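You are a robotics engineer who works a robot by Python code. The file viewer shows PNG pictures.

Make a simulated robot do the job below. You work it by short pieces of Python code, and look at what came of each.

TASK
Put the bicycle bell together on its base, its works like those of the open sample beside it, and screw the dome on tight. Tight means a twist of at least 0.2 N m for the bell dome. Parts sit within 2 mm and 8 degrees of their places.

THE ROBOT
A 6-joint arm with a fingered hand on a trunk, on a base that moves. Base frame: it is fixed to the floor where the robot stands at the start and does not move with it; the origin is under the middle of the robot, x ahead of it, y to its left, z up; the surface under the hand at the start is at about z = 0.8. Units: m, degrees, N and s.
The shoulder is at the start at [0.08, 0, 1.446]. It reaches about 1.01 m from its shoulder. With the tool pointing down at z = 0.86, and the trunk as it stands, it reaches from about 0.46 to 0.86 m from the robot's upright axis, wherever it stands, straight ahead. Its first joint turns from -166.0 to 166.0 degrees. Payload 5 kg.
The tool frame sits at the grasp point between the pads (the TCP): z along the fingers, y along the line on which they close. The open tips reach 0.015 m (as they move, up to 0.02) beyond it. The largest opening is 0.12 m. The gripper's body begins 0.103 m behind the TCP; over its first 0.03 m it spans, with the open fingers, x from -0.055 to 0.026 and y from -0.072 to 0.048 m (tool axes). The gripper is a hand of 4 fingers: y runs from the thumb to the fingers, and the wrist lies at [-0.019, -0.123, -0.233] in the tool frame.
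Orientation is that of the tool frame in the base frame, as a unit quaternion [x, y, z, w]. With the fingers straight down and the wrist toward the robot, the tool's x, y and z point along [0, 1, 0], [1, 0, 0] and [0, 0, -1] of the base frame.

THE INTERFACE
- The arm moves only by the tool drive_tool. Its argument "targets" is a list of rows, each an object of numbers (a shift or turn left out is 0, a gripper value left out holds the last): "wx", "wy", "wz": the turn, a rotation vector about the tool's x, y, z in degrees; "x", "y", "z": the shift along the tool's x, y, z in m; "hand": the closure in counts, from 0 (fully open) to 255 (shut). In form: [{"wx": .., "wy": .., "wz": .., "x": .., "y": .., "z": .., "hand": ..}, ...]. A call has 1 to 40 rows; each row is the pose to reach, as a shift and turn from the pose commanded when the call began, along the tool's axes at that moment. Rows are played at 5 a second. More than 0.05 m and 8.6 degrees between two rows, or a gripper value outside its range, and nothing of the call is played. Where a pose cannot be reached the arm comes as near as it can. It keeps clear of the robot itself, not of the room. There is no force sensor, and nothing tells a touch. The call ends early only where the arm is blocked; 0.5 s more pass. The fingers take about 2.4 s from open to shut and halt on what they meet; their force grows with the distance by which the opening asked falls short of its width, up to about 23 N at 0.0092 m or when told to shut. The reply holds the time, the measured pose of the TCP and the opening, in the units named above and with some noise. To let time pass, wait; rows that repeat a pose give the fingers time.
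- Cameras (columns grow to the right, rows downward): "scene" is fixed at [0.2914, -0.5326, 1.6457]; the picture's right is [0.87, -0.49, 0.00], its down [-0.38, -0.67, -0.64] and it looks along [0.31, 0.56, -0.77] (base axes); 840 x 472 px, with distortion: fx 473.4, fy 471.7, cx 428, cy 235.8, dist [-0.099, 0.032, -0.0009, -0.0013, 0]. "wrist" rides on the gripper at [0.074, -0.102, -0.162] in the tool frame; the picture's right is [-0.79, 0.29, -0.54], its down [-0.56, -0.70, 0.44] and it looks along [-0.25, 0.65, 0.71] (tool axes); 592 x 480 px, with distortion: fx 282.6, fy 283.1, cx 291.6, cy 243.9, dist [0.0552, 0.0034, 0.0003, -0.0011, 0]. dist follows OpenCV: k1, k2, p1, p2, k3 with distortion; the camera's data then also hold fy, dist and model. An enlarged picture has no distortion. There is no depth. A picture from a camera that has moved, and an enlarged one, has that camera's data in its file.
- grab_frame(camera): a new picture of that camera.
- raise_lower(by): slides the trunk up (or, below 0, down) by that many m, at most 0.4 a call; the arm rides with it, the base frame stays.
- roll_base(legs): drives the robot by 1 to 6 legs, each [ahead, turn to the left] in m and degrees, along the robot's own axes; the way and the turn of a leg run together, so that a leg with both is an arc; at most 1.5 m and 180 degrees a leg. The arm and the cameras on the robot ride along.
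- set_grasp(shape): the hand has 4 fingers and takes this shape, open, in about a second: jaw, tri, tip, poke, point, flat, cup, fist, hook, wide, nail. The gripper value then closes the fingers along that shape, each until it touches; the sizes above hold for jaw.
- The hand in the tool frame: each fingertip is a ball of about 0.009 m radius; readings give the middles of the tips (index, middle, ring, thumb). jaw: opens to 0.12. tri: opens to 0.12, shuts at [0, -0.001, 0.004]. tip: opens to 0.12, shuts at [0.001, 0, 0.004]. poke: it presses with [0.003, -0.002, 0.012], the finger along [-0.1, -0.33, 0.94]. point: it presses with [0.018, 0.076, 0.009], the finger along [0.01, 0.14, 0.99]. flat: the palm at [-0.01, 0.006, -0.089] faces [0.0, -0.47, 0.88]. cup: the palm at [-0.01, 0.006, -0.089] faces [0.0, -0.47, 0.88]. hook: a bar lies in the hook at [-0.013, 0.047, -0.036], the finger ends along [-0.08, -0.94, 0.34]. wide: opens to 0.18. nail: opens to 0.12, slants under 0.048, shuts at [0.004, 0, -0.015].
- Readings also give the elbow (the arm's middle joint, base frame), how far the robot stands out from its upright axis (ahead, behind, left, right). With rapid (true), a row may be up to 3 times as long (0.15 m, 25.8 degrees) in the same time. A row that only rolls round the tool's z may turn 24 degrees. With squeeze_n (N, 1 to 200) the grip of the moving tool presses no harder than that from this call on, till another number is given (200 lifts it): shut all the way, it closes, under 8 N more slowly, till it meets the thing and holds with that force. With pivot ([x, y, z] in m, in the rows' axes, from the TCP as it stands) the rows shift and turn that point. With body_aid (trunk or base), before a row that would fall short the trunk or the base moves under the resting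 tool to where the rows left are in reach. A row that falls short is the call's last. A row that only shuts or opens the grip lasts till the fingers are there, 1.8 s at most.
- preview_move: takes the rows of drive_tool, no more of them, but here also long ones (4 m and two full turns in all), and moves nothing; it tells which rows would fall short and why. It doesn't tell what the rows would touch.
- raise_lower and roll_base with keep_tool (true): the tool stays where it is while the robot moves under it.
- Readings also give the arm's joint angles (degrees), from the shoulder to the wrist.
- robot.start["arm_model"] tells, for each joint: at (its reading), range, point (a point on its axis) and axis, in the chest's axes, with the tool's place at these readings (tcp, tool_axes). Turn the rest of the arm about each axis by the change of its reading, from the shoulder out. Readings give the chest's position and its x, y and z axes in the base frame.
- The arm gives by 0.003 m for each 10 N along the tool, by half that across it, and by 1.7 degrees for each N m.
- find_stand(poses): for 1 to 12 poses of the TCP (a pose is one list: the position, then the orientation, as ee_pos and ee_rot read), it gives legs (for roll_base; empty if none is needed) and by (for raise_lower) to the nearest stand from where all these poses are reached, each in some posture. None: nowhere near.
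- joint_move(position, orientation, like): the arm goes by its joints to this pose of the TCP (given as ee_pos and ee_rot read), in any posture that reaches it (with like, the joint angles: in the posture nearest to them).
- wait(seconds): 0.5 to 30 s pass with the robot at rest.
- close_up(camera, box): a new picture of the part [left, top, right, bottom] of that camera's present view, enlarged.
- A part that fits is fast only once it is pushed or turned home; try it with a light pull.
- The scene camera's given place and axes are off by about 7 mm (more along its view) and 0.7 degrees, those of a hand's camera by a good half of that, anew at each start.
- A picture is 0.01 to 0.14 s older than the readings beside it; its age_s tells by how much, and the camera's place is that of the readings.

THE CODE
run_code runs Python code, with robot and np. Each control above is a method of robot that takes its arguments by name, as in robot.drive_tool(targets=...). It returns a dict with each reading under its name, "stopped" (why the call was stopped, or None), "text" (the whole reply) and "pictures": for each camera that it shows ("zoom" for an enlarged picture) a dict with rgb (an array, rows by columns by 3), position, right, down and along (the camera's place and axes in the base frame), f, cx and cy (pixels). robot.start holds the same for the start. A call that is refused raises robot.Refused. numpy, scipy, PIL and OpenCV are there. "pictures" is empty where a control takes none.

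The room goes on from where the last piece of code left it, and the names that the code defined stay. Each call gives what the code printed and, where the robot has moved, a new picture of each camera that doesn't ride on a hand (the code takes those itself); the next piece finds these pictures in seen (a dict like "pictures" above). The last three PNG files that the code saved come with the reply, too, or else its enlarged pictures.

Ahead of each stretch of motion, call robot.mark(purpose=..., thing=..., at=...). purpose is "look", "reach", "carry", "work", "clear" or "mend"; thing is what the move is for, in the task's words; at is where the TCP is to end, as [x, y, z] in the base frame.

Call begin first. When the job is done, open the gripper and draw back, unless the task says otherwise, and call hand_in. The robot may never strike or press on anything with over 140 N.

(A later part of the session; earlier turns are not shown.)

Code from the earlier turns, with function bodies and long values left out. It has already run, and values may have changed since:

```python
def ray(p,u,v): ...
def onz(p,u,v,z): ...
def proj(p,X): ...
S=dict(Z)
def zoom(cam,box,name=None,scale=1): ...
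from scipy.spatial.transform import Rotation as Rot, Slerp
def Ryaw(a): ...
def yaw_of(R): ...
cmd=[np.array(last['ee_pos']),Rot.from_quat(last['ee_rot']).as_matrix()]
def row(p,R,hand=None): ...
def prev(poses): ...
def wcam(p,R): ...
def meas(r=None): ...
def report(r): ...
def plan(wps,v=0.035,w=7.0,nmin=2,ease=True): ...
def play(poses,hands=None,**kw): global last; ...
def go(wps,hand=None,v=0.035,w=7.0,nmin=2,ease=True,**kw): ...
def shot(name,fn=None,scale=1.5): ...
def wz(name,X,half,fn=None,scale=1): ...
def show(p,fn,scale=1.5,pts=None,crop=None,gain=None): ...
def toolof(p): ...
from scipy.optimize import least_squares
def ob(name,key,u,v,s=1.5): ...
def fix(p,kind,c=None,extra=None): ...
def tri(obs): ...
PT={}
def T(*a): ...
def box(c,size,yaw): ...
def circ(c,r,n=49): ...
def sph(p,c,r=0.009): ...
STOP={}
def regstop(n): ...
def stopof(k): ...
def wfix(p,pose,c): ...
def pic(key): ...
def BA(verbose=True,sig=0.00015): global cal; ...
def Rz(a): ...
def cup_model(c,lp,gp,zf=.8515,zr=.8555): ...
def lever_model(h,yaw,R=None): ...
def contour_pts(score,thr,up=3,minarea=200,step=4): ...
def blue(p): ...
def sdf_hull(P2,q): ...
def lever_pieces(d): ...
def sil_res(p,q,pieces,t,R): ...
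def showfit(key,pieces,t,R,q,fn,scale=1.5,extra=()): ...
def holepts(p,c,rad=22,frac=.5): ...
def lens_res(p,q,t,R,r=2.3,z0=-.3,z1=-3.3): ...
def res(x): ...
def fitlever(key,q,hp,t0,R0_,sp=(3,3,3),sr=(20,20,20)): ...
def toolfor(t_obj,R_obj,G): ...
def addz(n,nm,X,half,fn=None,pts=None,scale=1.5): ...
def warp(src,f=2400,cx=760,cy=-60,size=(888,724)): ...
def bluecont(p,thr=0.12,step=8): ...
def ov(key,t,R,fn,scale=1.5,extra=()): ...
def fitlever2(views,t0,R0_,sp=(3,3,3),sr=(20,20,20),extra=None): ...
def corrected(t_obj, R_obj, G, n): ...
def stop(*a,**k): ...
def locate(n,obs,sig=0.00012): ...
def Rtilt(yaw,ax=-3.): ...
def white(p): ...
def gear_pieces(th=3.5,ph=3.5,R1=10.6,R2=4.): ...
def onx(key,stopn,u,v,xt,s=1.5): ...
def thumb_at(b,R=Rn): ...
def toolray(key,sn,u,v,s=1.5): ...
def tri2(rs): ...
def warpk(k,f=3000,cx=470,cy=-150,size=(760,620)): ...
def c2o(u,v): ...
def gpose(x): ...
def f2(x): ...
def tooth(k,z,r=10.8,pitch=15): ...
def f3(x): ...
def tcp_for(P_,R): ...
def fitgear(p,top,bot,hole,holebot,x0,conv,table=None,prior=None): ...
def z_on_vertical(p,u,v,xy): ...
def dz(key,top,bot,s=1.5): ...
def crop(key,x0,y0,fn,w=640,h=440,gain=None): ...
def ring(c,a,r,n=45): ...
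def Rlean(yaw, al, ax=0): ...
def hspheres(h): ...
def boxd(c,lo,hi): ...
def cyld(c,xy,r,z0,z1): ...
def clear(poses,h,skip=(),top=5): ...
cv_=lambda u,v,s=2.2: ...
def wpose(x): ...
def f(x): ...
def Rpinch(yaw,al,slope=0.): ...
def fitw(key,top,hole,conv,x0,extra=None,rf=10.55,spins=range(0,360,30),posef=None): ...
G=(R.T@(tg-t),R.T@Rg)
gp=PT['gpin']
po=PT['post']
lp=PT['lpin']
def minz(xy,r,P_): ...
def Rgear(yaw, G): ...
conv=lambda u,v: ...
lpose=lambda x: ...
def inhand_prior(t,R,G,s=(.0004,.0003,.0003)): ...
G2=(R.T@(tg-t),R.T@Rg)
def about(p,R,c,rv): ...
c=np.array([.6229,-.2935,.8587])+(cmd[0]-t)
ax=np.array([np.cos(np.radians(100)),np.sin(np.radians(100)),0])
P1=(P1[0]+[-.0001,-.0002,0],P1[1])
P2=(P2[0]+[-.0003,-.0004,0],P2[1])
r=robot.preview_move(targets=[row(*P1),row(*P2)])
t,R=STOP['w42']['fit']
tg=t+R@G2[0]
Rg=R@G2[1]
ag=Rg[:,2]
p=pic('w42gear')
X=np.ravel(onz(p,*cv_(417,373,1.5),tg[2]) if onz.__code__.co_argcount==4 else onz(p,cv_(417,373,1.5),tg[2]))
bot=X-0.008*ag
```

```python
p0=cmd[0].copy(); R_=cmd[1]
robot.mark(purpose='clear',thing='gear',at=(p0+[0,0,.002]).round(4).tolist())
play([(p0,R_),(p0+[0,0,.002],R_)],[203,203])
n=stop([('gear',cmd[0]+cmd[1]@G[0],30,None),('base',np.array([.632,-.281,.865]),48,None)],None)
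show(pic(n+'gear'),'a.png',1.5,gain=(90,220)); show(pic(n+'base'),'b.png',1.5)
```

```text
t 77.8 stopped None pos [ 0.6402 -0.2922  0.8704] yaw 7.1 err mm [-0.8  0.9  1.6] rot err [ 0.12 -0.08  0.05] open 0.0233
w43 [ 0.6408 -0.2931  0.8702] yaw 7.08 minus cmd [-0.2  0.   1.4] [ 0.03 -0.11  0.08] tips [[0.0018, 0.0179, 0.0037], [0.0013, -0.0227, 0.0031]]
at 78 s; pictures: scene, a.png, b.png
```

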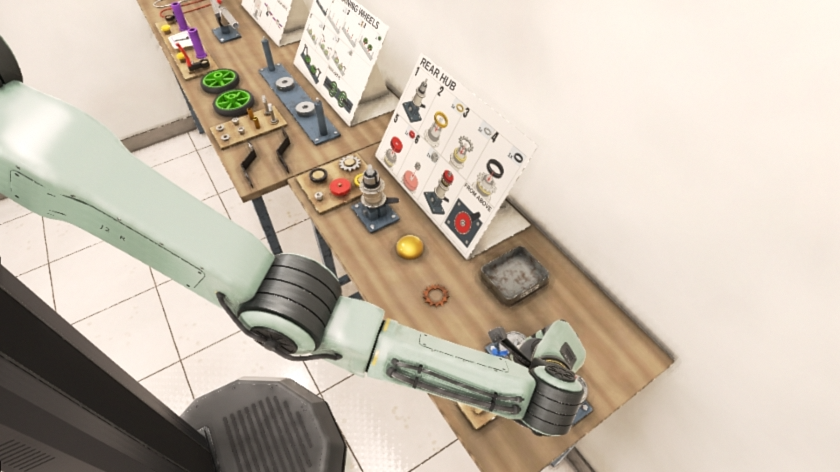

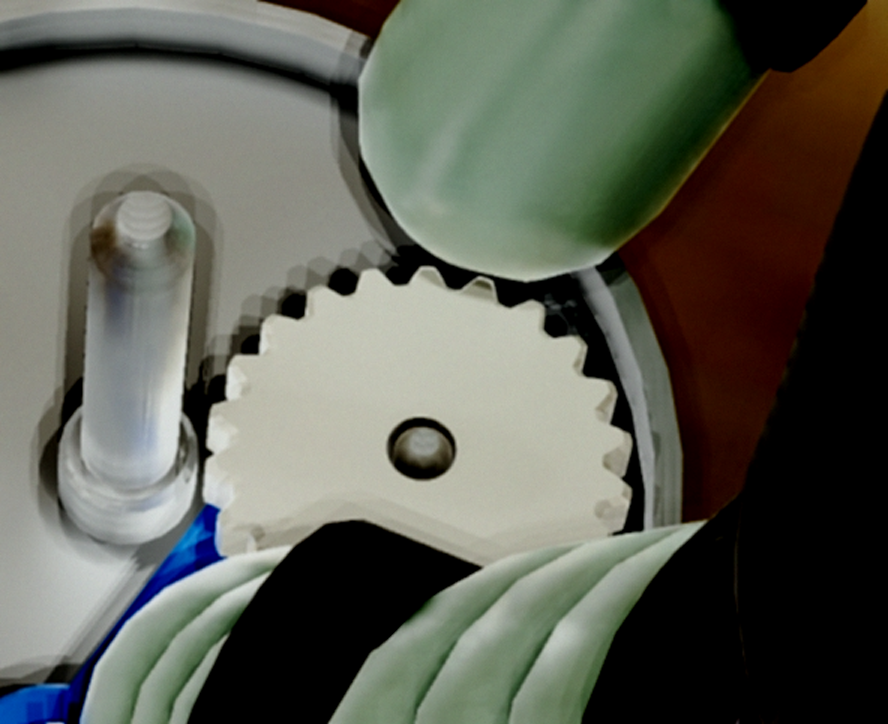

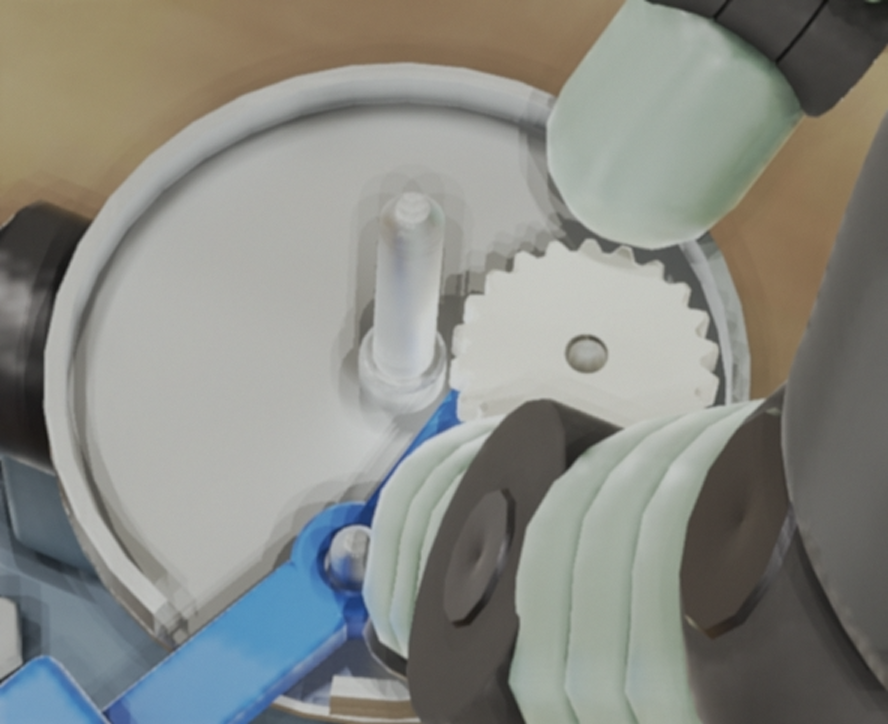

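```python
Rs=Rpinch(-86.3,0,0); Ms=np.array([0.0009,-0.0005,0.0041])
hub=PT['redhole'].copy(); ps=hub-[0,0,.003]-Rs@Ms
p0=cmd[0].copy(); R_=cmd[1]; sl=Slerp([0,1],Rot.from_matrix([R_,Rs]))
robot.mark(purpose='clear',thing='gear',at=(p0+[0,0,.03]).round(4).tolist())
pc=ps-np.array([.0003,0,-.0005])
wps=[(p0+[0,-.002,.014],R_),(p0+[-.004,-.002,.034],sl(.08).as_matrix()),(np.array([.575,-.255,.902]),sl(.6).as_matrix()),(pc+[.004,-.002,.036],sl(.97).as_matrix()),(pc+[0,0,.02],Rs),(pc,Rs)]
poses=plan(wps,v=0.018,w=7.8); clear(poses[1:],.022,top=6,skip=[('ib','striker'),('tb','striker')])
r=robot.preview_move(targets=[row(*q) for q in poses]); print(r['text'].split('\n')[0])
if r['text'].startswith('every'):
    robot.mark(purpose='reach',thing='striker',at=pc.round(4).tolist())
    play(poses,[203]*3+[196]*(len(poses)-3))
    n=stop([('red',hub,45,'a.png'),('base',np.array([.632,-.281,.86]),50,'b.png')],None)
    p=pic('full33'); uv=proj(p,[.63,-.28,.857])[0]; S['bell44']=zoom('scene',[uv[0]-32,uv[1]-18,uv[0]+32,uv[1]+18],'c.png',1.5)
```

```text
[(('ib', 'post'), np.float64(9.4), 4), (('tb', 'board'), np.float64(9.8), 17), (('ib', 'board'), np.float64(10.9), 17), (('ib', 'peg'), np.float64(11.3), 17), (('tb', 'post'), np.float64(15.7), 0), (('idip', 'peg'), np.float64(17.5), 17)] of 18
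every row is in reach
t 82.1 stopped None pos [ 0.5221 -0.2356  0.8317] yaw -88.3 err mm [-0.5 -0.2 -1. ] rot err [ 0.11 -0.03  0.03] open 0.0287
w44 [ 0.5219 -0.2358  0.832 ] yaw -88.25 minus cmd [-0.7 -0.4 -0.6] [0.13 0.01 0.06] tips [[0.0005, 0.023, 0.0048], [0.0003, -0.0241, 0.0039]]
at 82 s; pictures: scene, a.png, b.png, c.png
```

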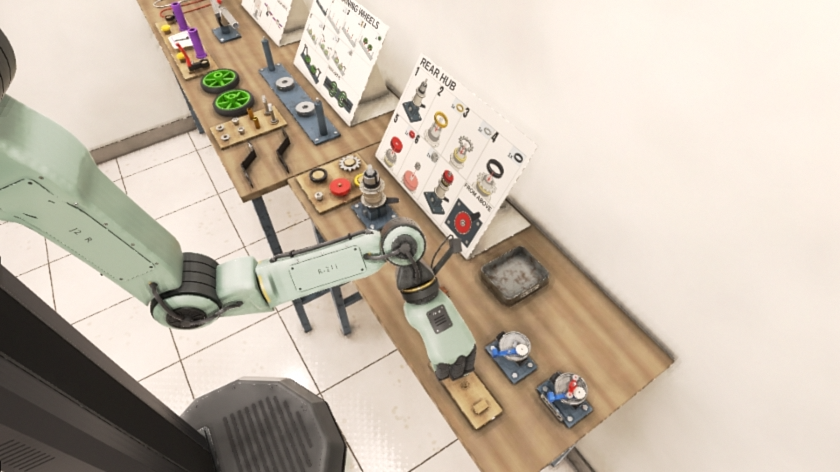

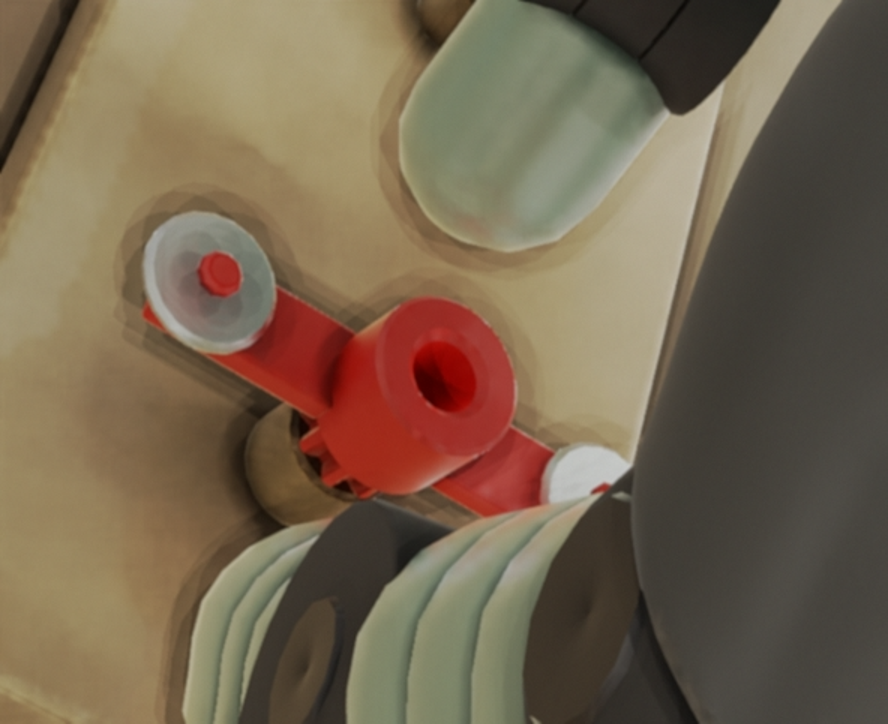

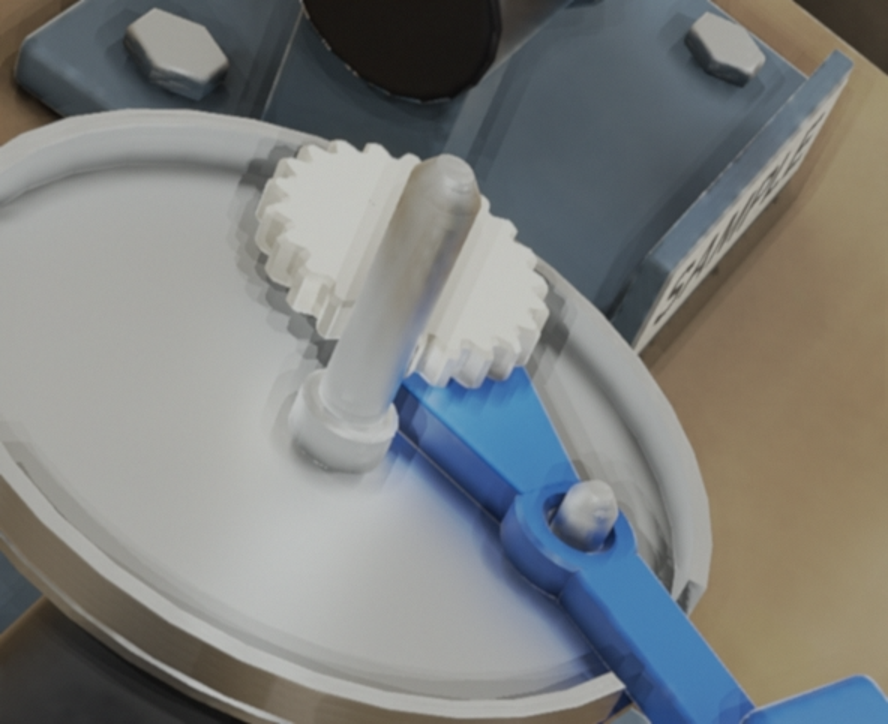

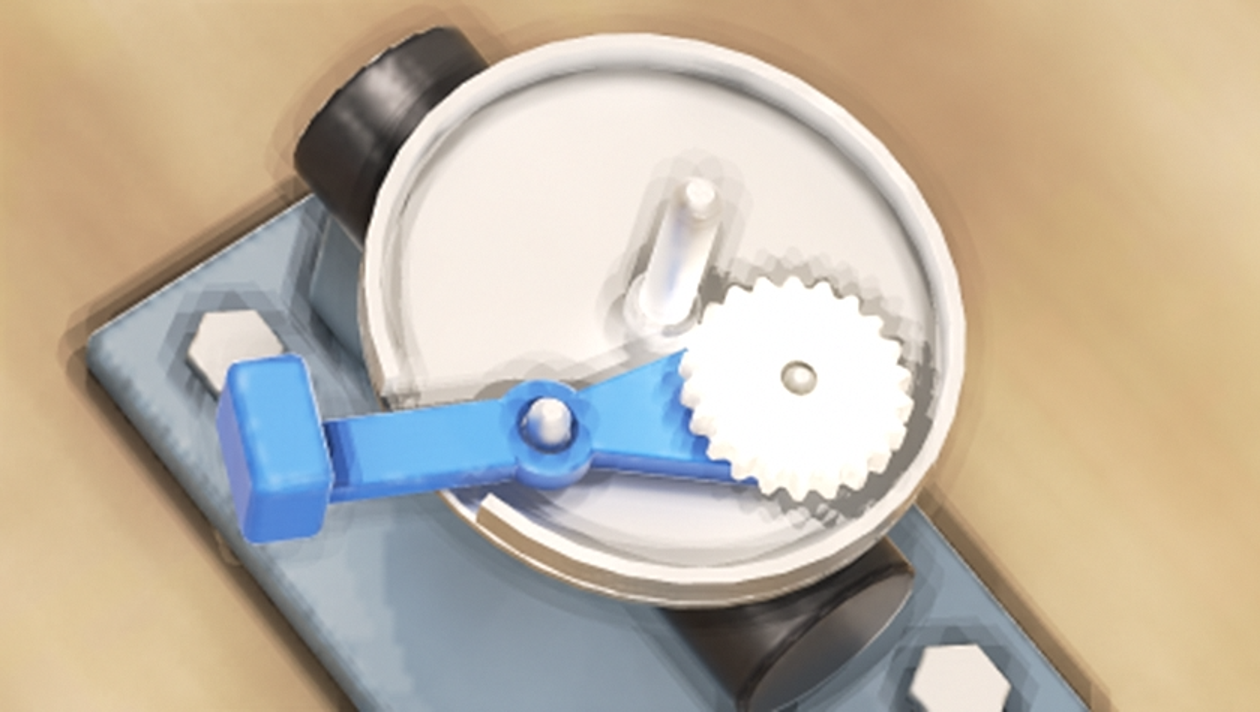

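```python
locate('w44',[('redhole','w44red',449,373),('riv1','w44red',223,272),('post','w44base',458,180),('lpin','w44base',601,503)])
t,R=STOP['w44']['fit']; tips=STOP['w44']['tips']
e1=np.array([np.cos(np.radians(-86.3)),np.sin(np.radians(-86.3)),0]); e2=np.array([-e1[1],e1[0],0]); B=np.array([e1,e2,[0,0,1]])
for i in(0,3): print('tips',(B@(t+R@tips[i]-hub)*1e3).round(2))
print('mid',(B@(t+R@Ms-hub)*1e3).round(2))
p=pic('w44red'); Z=[0,0,1]
show(p,'a.png',1.5,[ring(hub,Z,.0056),ring(hub,Z,.0033),ring(hub-[0,0,.0085],Z,.006),PT['riv1'],PT['riv2'],ring(t+R@tips[0],t+R@tips[0]-p['position'],.009),ring(t+R@tips[3],t+R@tips[3]-p['position'],.0102)])
```

```text
located [ 0.523  -0.2351  0.8333] minus cmd [0.36 0.34 0.6 ] res [ 0.01  0.11 -0.06  0.07 -0.03  0.07  0.05 -0.29]
tips [23.14 -1.12 -1.56]
tips [-23.94   0.3   -2.74]
mid [-0.34  0.09 -1.9 ]
at 82 s; pictures: a.png
```

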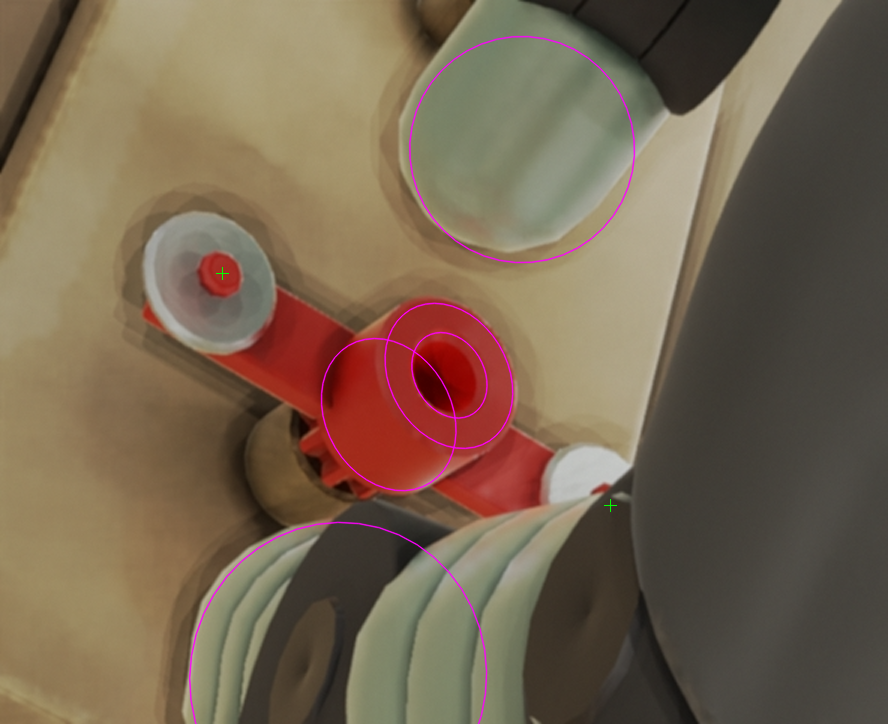

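```python
p0=cmd[0].copy(); R_=cmd[1]; p1=p0+.0003*e1-.0002*e2+[0,0,-.0014]
robot.mark(purpose='reach',thing='striker',at=p1.round(4).tolist())
play([(p1,R_),(p1,R_),(p1,R_),(p1,R_),(p1+[0,0,.002],R_),(p1+[0,0,.005],R_)],[210,210,234,234,234,234],squeeze_n=3)
n=stop([('red',hub+[0,0,.004],45,'a.png'),('base',np.array([.632,-.281,.86]),50,'b.png')],None)
```

```text
t 84.6 stopped None pos [ 0.5228 -0.235   0.8355] yaw -88.2 err mm [ 0.4  0.8 -0.8] rot err [ 0.22 -0.02  0.15] open 0.0133
w45 [ 0.5228 -0.2355  0.8351] yaw -88.16 minus cmd [ 0.4  0.3 -1.1] [ 0.22 -0.02  0.15] tips [[0.0022, 0.0131, 0.0037], [0.0, -0.015, 0.0034]]
at 85 s; pictures: scene, a.png, b.png
```

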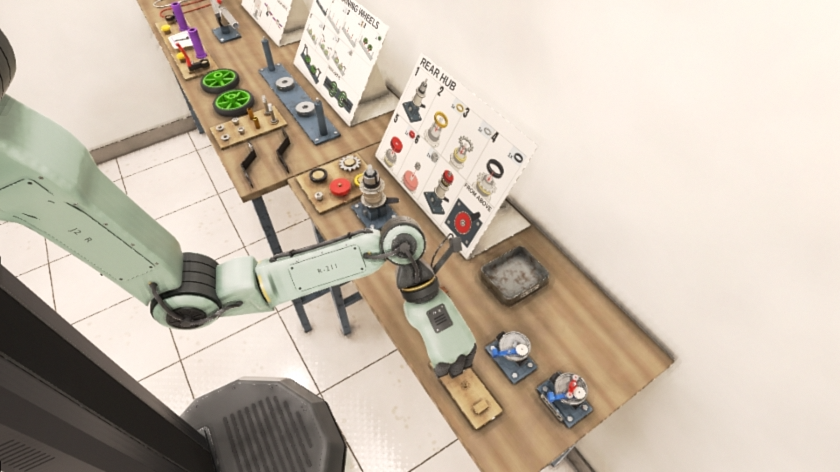

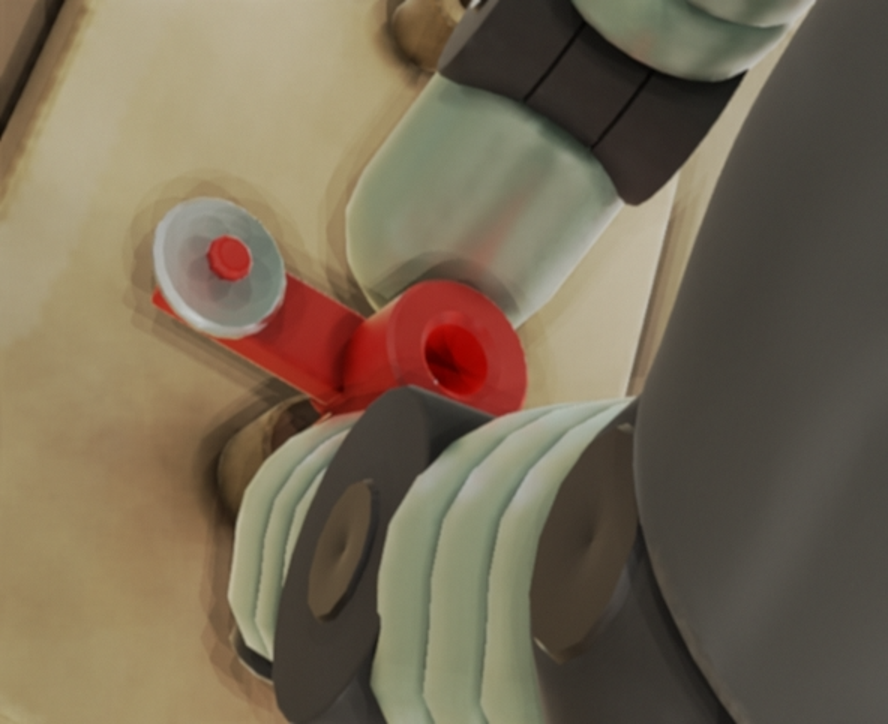

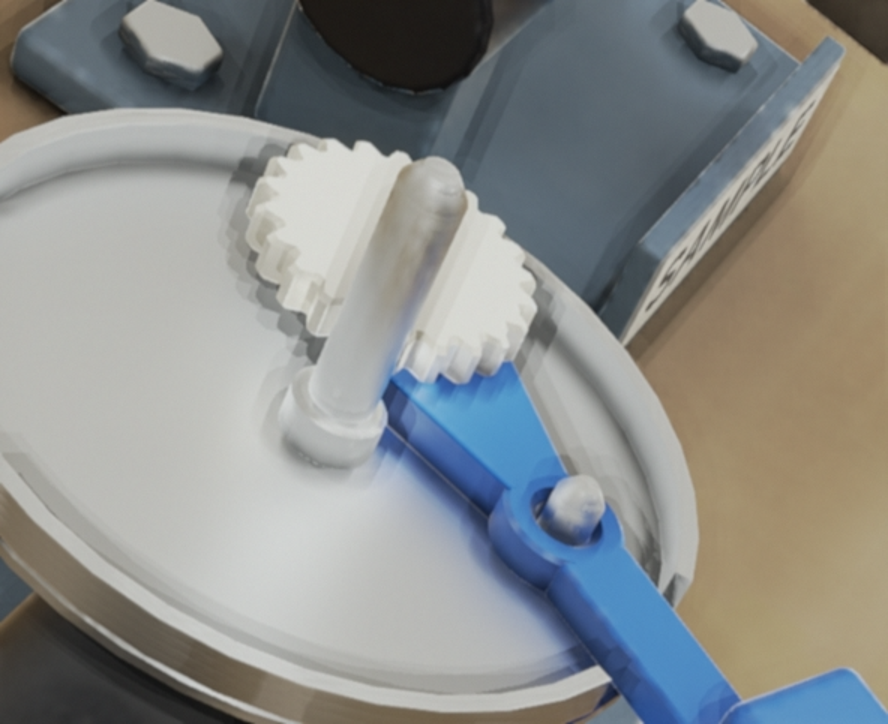

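```python
locate('w45',[('post','w45base',444,181),('lpin','w45base',587,498)])
t,R=STOP['w45']['fit']; tips=STOP['w45']['tips']; p=pic('w45red')
riv=Rz(-3.7)@(PT['riv1']-PT['redhole']); print(riv)
def fitstr(p,hole,rv,x0,prior):
    def f(x):
        ts,Rs_=gpose(x); o=list((proj(p,ts)[0]-cv_(*hole,1.5))/1.)+list((proj(p,ts+Rs_@riv)[0]-cv_(*rv,1.5))/.7)
        return np.array(o+list(prior(ts,Rs_)))
    s=least_squares(f,x0); print(s.x.round(2),'cost %.1f'%s.cost,'sd',np.sqrt(np.diag(np.linalg.inv(s.jac.T@s.jac))).round(2)); return gpose(s.x)
ts,Rs_=fitstr(p,(460,356),(232,255),[523.8,-235.1,835,0,0,3.7],lambda ts,Rs_:list((ts[:2]-hub[:2])/.0004)+list(Rs_[:2,2]/.02))
GS=(R.T@(ts-t),R.T@Rs_); print(GS[0].round(4),GS[1].round(3))
for i in(0,3): print('tips',(Rs_.T@(t+R@tips[i]-ts)*1e3).round(2))
show(p,'a.png',1.5,[ring(ts,Rs_[:,2],.0056),ring(ts,Rs_[:,2],.0033),ts+Rs_@riv])
pt,Rt=toolfor([po[0],po[1],0.8785+0.015+0.004],Rz(33.4),GS); print(pt,yaw_of(Rt))
r=robot.preview_move(targets=[row(cmd[0]+[0,0,.05],cmd[1]),row(pt,Rt),row(pt-[0,0,.025],Rt)]); print(r['text'].split('\n')[0])
```

```text
located [ 0.5233 -0.2363  0.8358] minus cmd [ 0.88 -0.52 -0.45] res [-0.06  0.13  0.08 -0.2 ]
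[ 0.0181 -0.0001 -0.0038]
[ 524.64 -235.77  837.58    0.03   -0.4     4.26] cost 4.8 sd [0.18 0.34 0.49 1.15 1.08 0.89]
[ 0.0014 -0.0004 -0.0018] [[ 0.999 -0.042 -0.006]
 [-0.042 -0.998  0.043]
 [-0.007 -0.042 -0.999]]
tips [  0.24 -13.73  -4.92]
tips [-0.77 14.43 -5.8 ]
[ 0.6356 -0.2771  0.8957] -59.00582936034349
every row is in reach
at 85 s; pictures: scene, a.png
```

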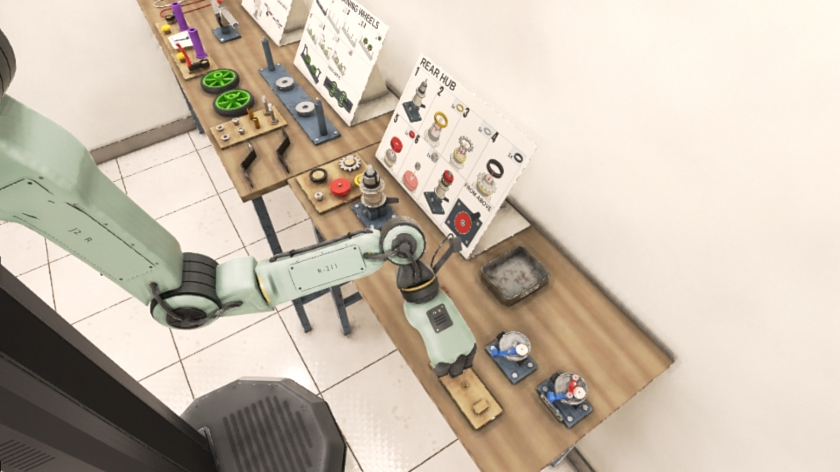

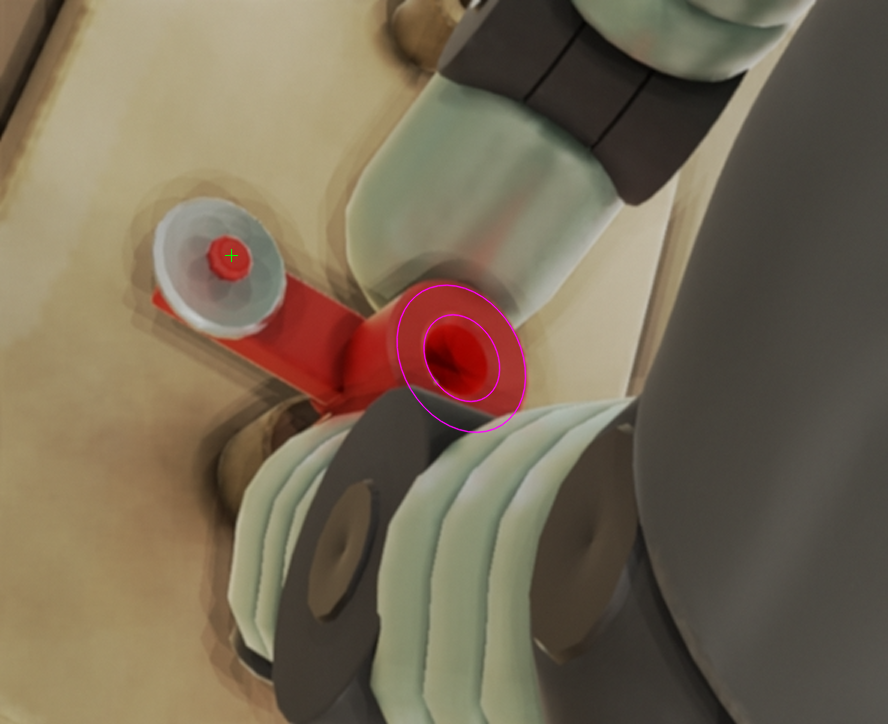

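```python
GS=(np.array([0.0008,0.0004,-0.0005]),GS[1])
pt,Rt=toolfor([po[0],po[1],0.8785+0.015+0.004],Rz(33.4),GS)
Rt=Rpinch(yaw_of(Rt)+(-86.3-yaw_of(Rs)),0,0); pt=np.array([po[0],po[1],0.8975])-Rt@GS[0]
p0=cmd[0].copy(); R_=cmd[1]; sl=Slerp([0,1],Rot.from_matrix([R_,Rt])); pc=pt-np.array([.0005,-.0003,0])
wps=[(p0+[0,0,.012],R_),(p0+[.006,-.002,.04],sl(.1).as_matrix()),(np.array([.575,-.255,.902]),sl(.55).as_matrix()),(pc+[-.012,.004,.007],sl(.95).as_matrix()),(pc,Rt)]
poses=plan(wps,v=0.017,w=6); clear(poses[1:],.014,top=4,skip=[('ib','striker'),('tb','striker')])
robot.mark(purpose='carry',thing='striker',at=(pc-[0,0,.02]).round(4).tolist())
play(poses)
n=stop([('red',np.array([po[0],po[1],.885]),45,'a.png'),('base',np.array([.634,-.283,.858]),50,'b.png')],'c.png')
```

```text
[(('ib', 'post'), np.float64(8.3), 10), (('tb', 'post'), np.float64(8.8), 10), (('ib', 'pad'), np.float64(26.0), 4), (('tb', 'cup'), np.float64(26.8), 10)] of 11
t 87.4 stopped None pos [ 0.6354 -0.2738  0.8975] yaw -58.7 err mm [0.3 2.  0.5] rot err [0.09 0.09 0.33] open 0.0133
w46 [ 0.6352 -0.2746  0.898 ] yaw -58.70 minus cmd [0.1 1.2 1. ] [0.12 0.06 0.31] tips [[0.0022, 0.0131, 0.0037], [0.0, -0.015, 0.0034]]
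at 87 s; pictures: scene, c.png, a.png, b.png
```

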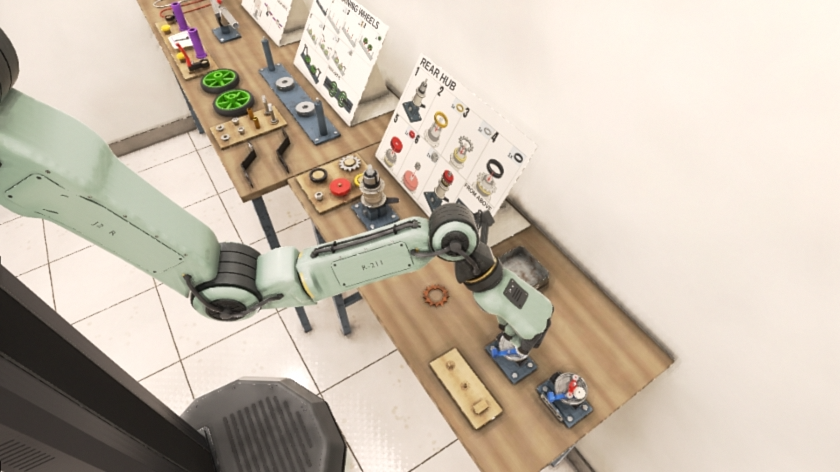

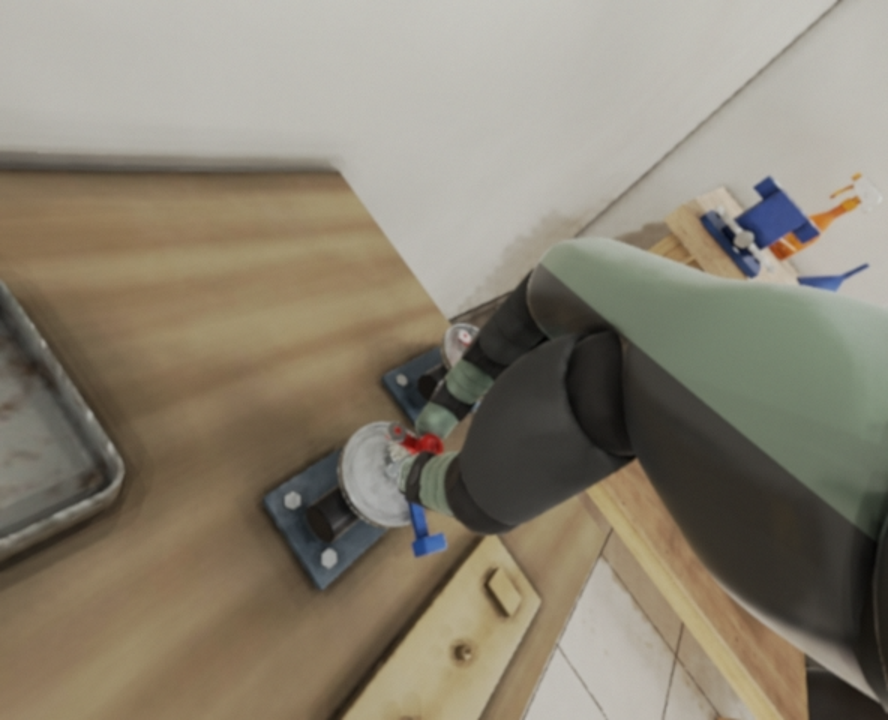

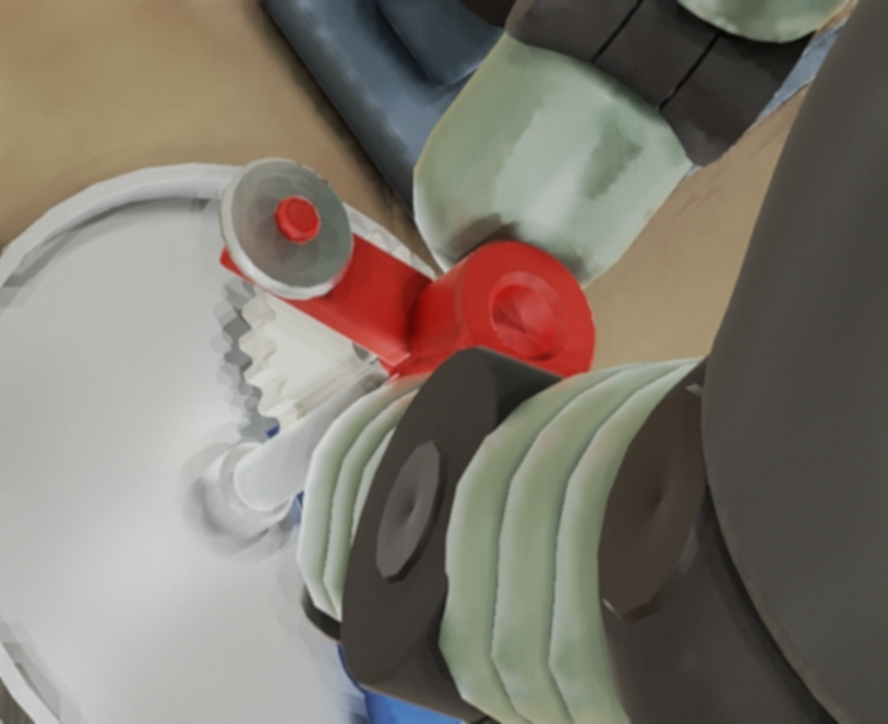

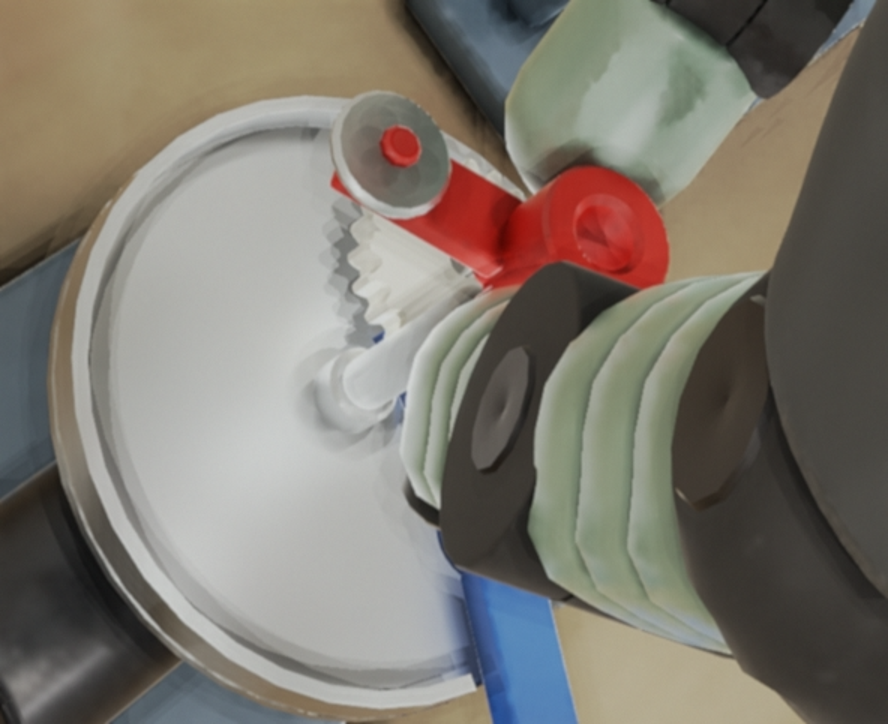

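```python
p=pic('full33'); uv=proj(p,[.6365,-.276,.878])[0]; S['str46']=zoom('scene',[uv[0]-28,uv[1]-16,uv[0]+28,uv[1]+16])
t,R=STOP['w46']['fit']; ts=t+R@GS[0]; Rs_=R@GS[1]; Z=np.array([0,0,1.])
show(pic('str46'),'a.png',1.5,[po,lp,gp,ring(ts,Z,.006),ring(ts-[0,0,.015],Z,.0048),ts+Rs_@riv,ts+Rs_@(riv*[-1,-1,1])])
addz('w46','bolt',PT['boltNL'],30,'b.png',pts=[PT['boltNL']])
show(pic('w46base'),'c.png',1.5,[po,gp,ring([po[0],po[1],.856],Z,.029,90),ring([po[0],po[1],.856],Z,.0275,90),ring([po[0],po[1],.856],Z,.0036),ring([po[0],po[1],.856],Z,.0025),ring(ts,Z,.0056),ts+Rs_@riv])
```

```text
at 87 s; pictures: a.png, b.png, c.png
```

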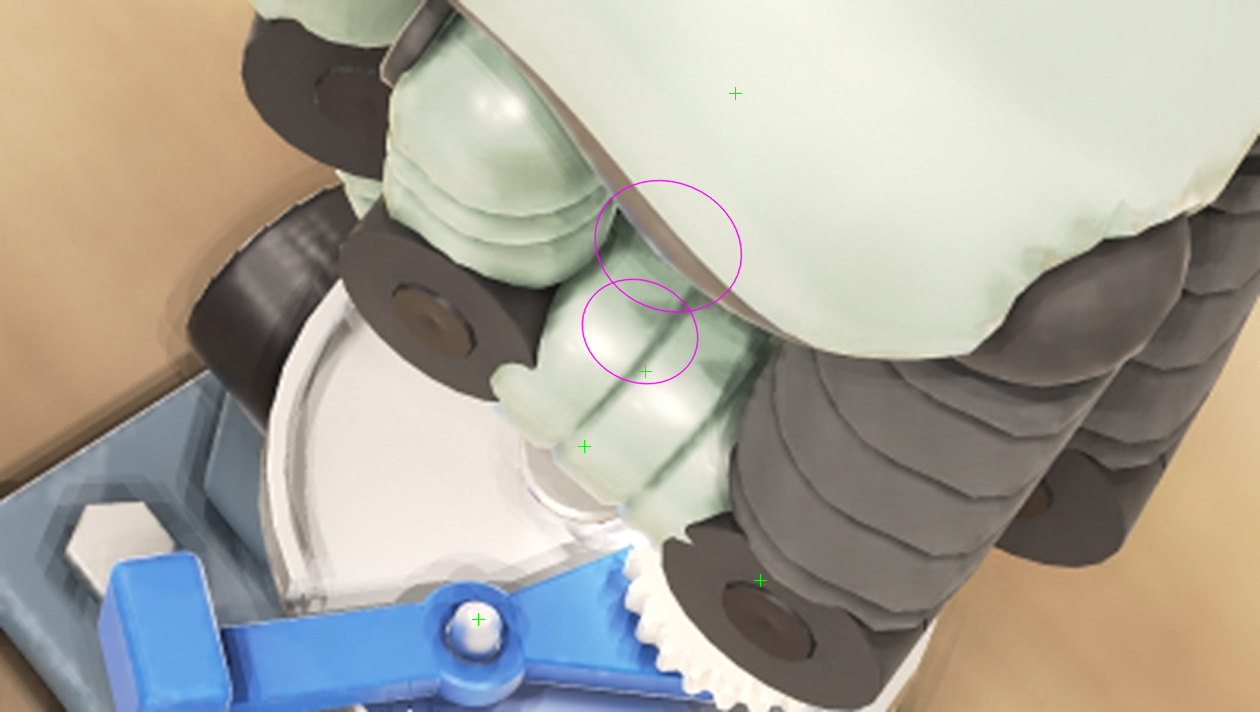

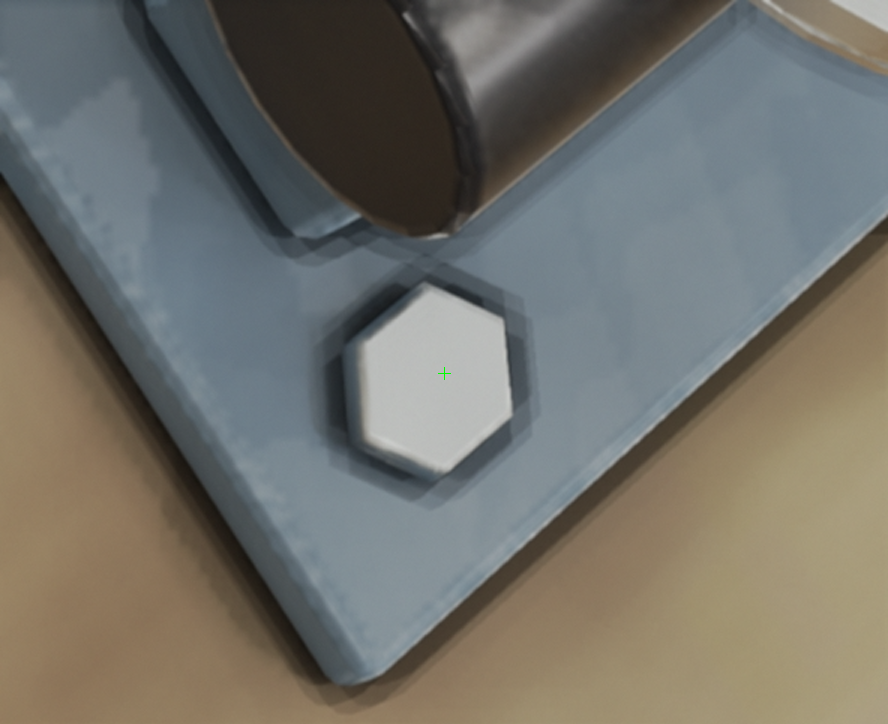

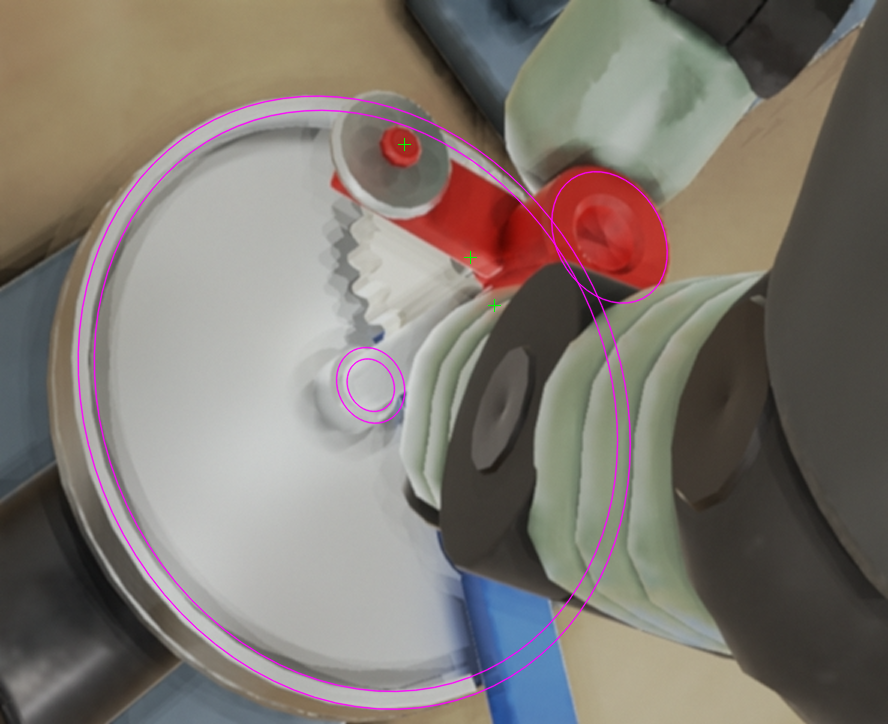

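```python
col=np.array([po[0],po[1],.856])
locate('w46',[('boltNL','w46bolt',436,378),(col,'w46base',367,386)])
t,R=STOP['w46']['fit']; p=pic('w46red')
ts,Rs_=fitstr(p,(526,315),(299,217),[636.5,-276,898,0,0,33.4],lambda ts,Rs_:list((R.T@(ts-t)-GS[0])/.0005)+list((R.T@Rs_[:,2]-GS[1][:,2])/.03))
GS2=(R.T@(ts-t),R.T@Rs_); print(GS2[0].round(4))
bot=ts-.015*Rs_[:,2]; print('bottom - post',((bot-po)*1e3).round(2),'top',((ts-po)*1e3).round(2))
dl=(po-(bot+ts)/2)*[1,1,0]; p0=cmd[0].copy(); R_=cmd[1]
z1=po[2]-.006-bot[2]
robot.mark(purpose='carry',thing='striker',at=(p0+dl+[0,0,-.021]).round(4).tolist())
play([(p0+dl+[0,0,z1*f],R_) for f in(.15,.4,.7,1)])
n=stop([('red',np.array([po[0],po[1],.88]),45,'a.png'),('base',np.array([.634,-.283,.858]),50,None)],None)
addz(n,'bolt',PT['boltNL'],30,'b.png')
```

```text
located [ 0.6352 -0.2751  0.898 ] minus cmd [0.06 0.71 0.99] res [ 0.05 -0.05 -0.04  0.05]
[ 636.36 -275.05  898.36    0.75   -1.23   35.24] cost 0.9 sd [0.09 0.31 0.38 1.63 1.53 1.09]
[ 0.001   0.0006 -0.0004]
bottom - post [0.18 1.13 4.83] top [-0.14  0.93 19.82]
t 88.6 stopped None pos [ 0.6342 -0.2751  0.8869] yaw -58.9 err mm [-0.9  1.7  0.7] rot err [ 0.12 -0.02  0.11] open 0.0115
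w47 [ 0.6343 -0.2761  0.8862] yaw -58.85 minus cmd [-0.8  0.7  0. ] [0.13 0.02 0.16] tips [[0.0025, 0.0144, 0.0048], [0.0011, -0.0151, 0.0033]]
at 89 s; pictures: scene, a.png, b.png
```

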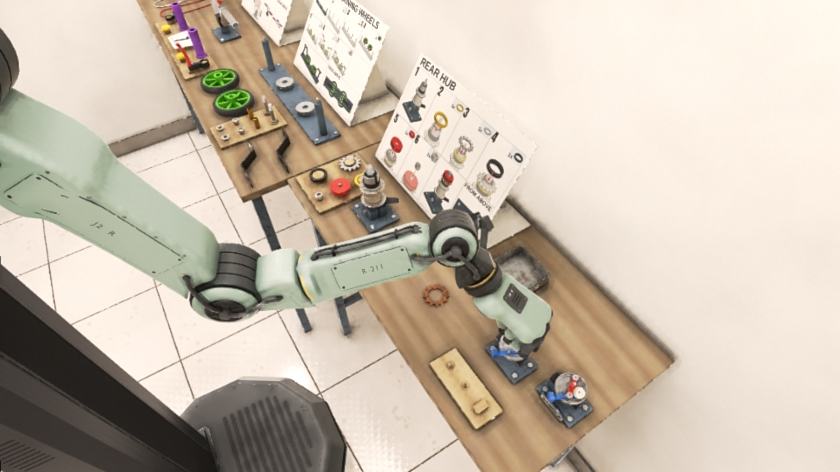

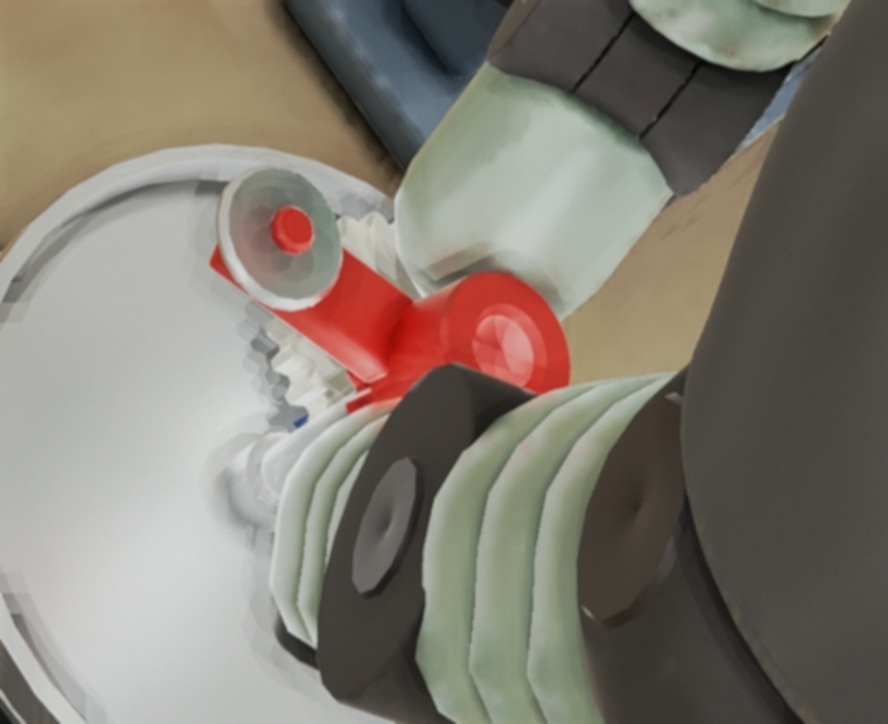

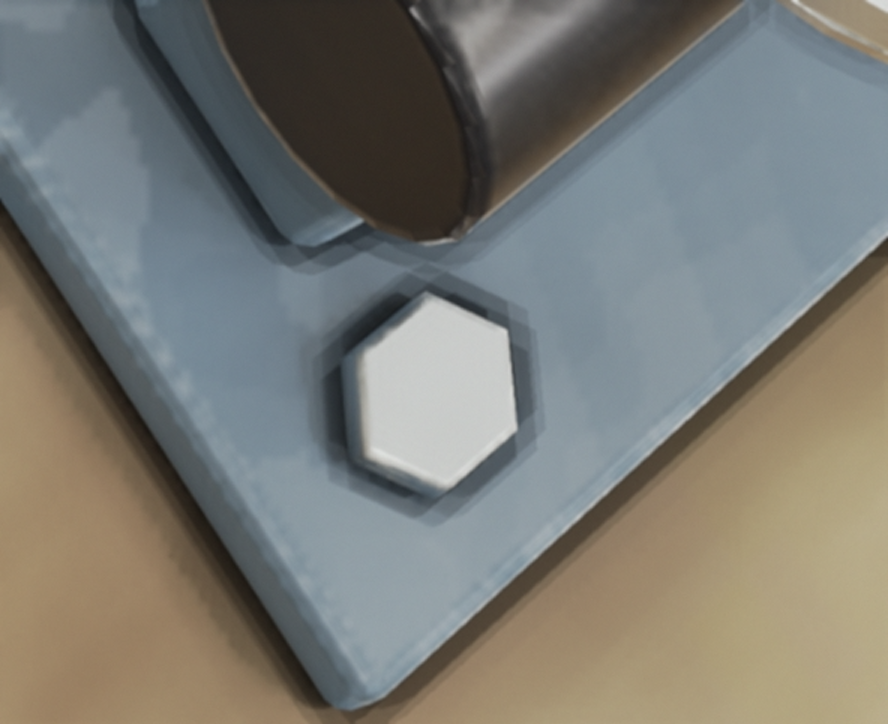

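```python
locate('w47',[('boltNL','w47bolt',440,390),(col,'w47red',291,469)])
t,R=STOP['w47']['fit']; p=pic('w47red')
ts,Rs_=fitstr(p,(508,346),(294,228),[636.5,-276,887,0,0,33.4],lambda ts,Rs_:list((R.T@(ts-t)-GS2[0])/.001)+list((R.T@Rs_[:,2]-GS2[1][:,2])/.1))
print((R.T@(ts-t)).round(4)); ax=Rs_[:,2]
bot=ts-.015*ax; print('bottom - post',((bot-po)*1e3).round(2),'top',((ts-po)*1e3).round(2))
show(p,'a.png',1.5,[po,ring(ts,ax,.0056),ring(ts-.0085*ax,ax,.006),ring(bot,ax,.0048),ts+Rs_@riv,ring(ts+Rs_@riv-.0012*ax,ax,.0055),ring(col,Z,.0036),ring(col,Z,.029,90),ring(po-[0,0,.0015],Z,.0025)])
p=pic('full33'); uv=proj(p,[.6365,-.276,.878])[0]; S['str47']=zoom('scene',[uv[0]-28,uv[1]-16,uv[0]+28,uv[1]+16])
r2=ts+Rs_@(riv*[-1,-1,1]); show(pic('str47'),'b.png',1.5,[po,lp,r2,ring(r2-.0012*ax,ax,.0055)])
```

```text
located [ 0.6344 -0.2772  0.8856] minus cmd [-0.73 -0.39 -0.57] res [ 0.1  -0.21 -0.09  0.22]
[ 635.44 -277.3   885.81    4.47   -7.03   33.27] cost 0.8 sd [0.11 0.64 0.76 4.91 3.46 1.49]
[ 0.0009  0.0007 -0.0002]
bottom - post [ 0.78 -0.15 -7.57] top [-1.06 -1.32  7.27]
at 89 s; pictures: a.png, b.png
```

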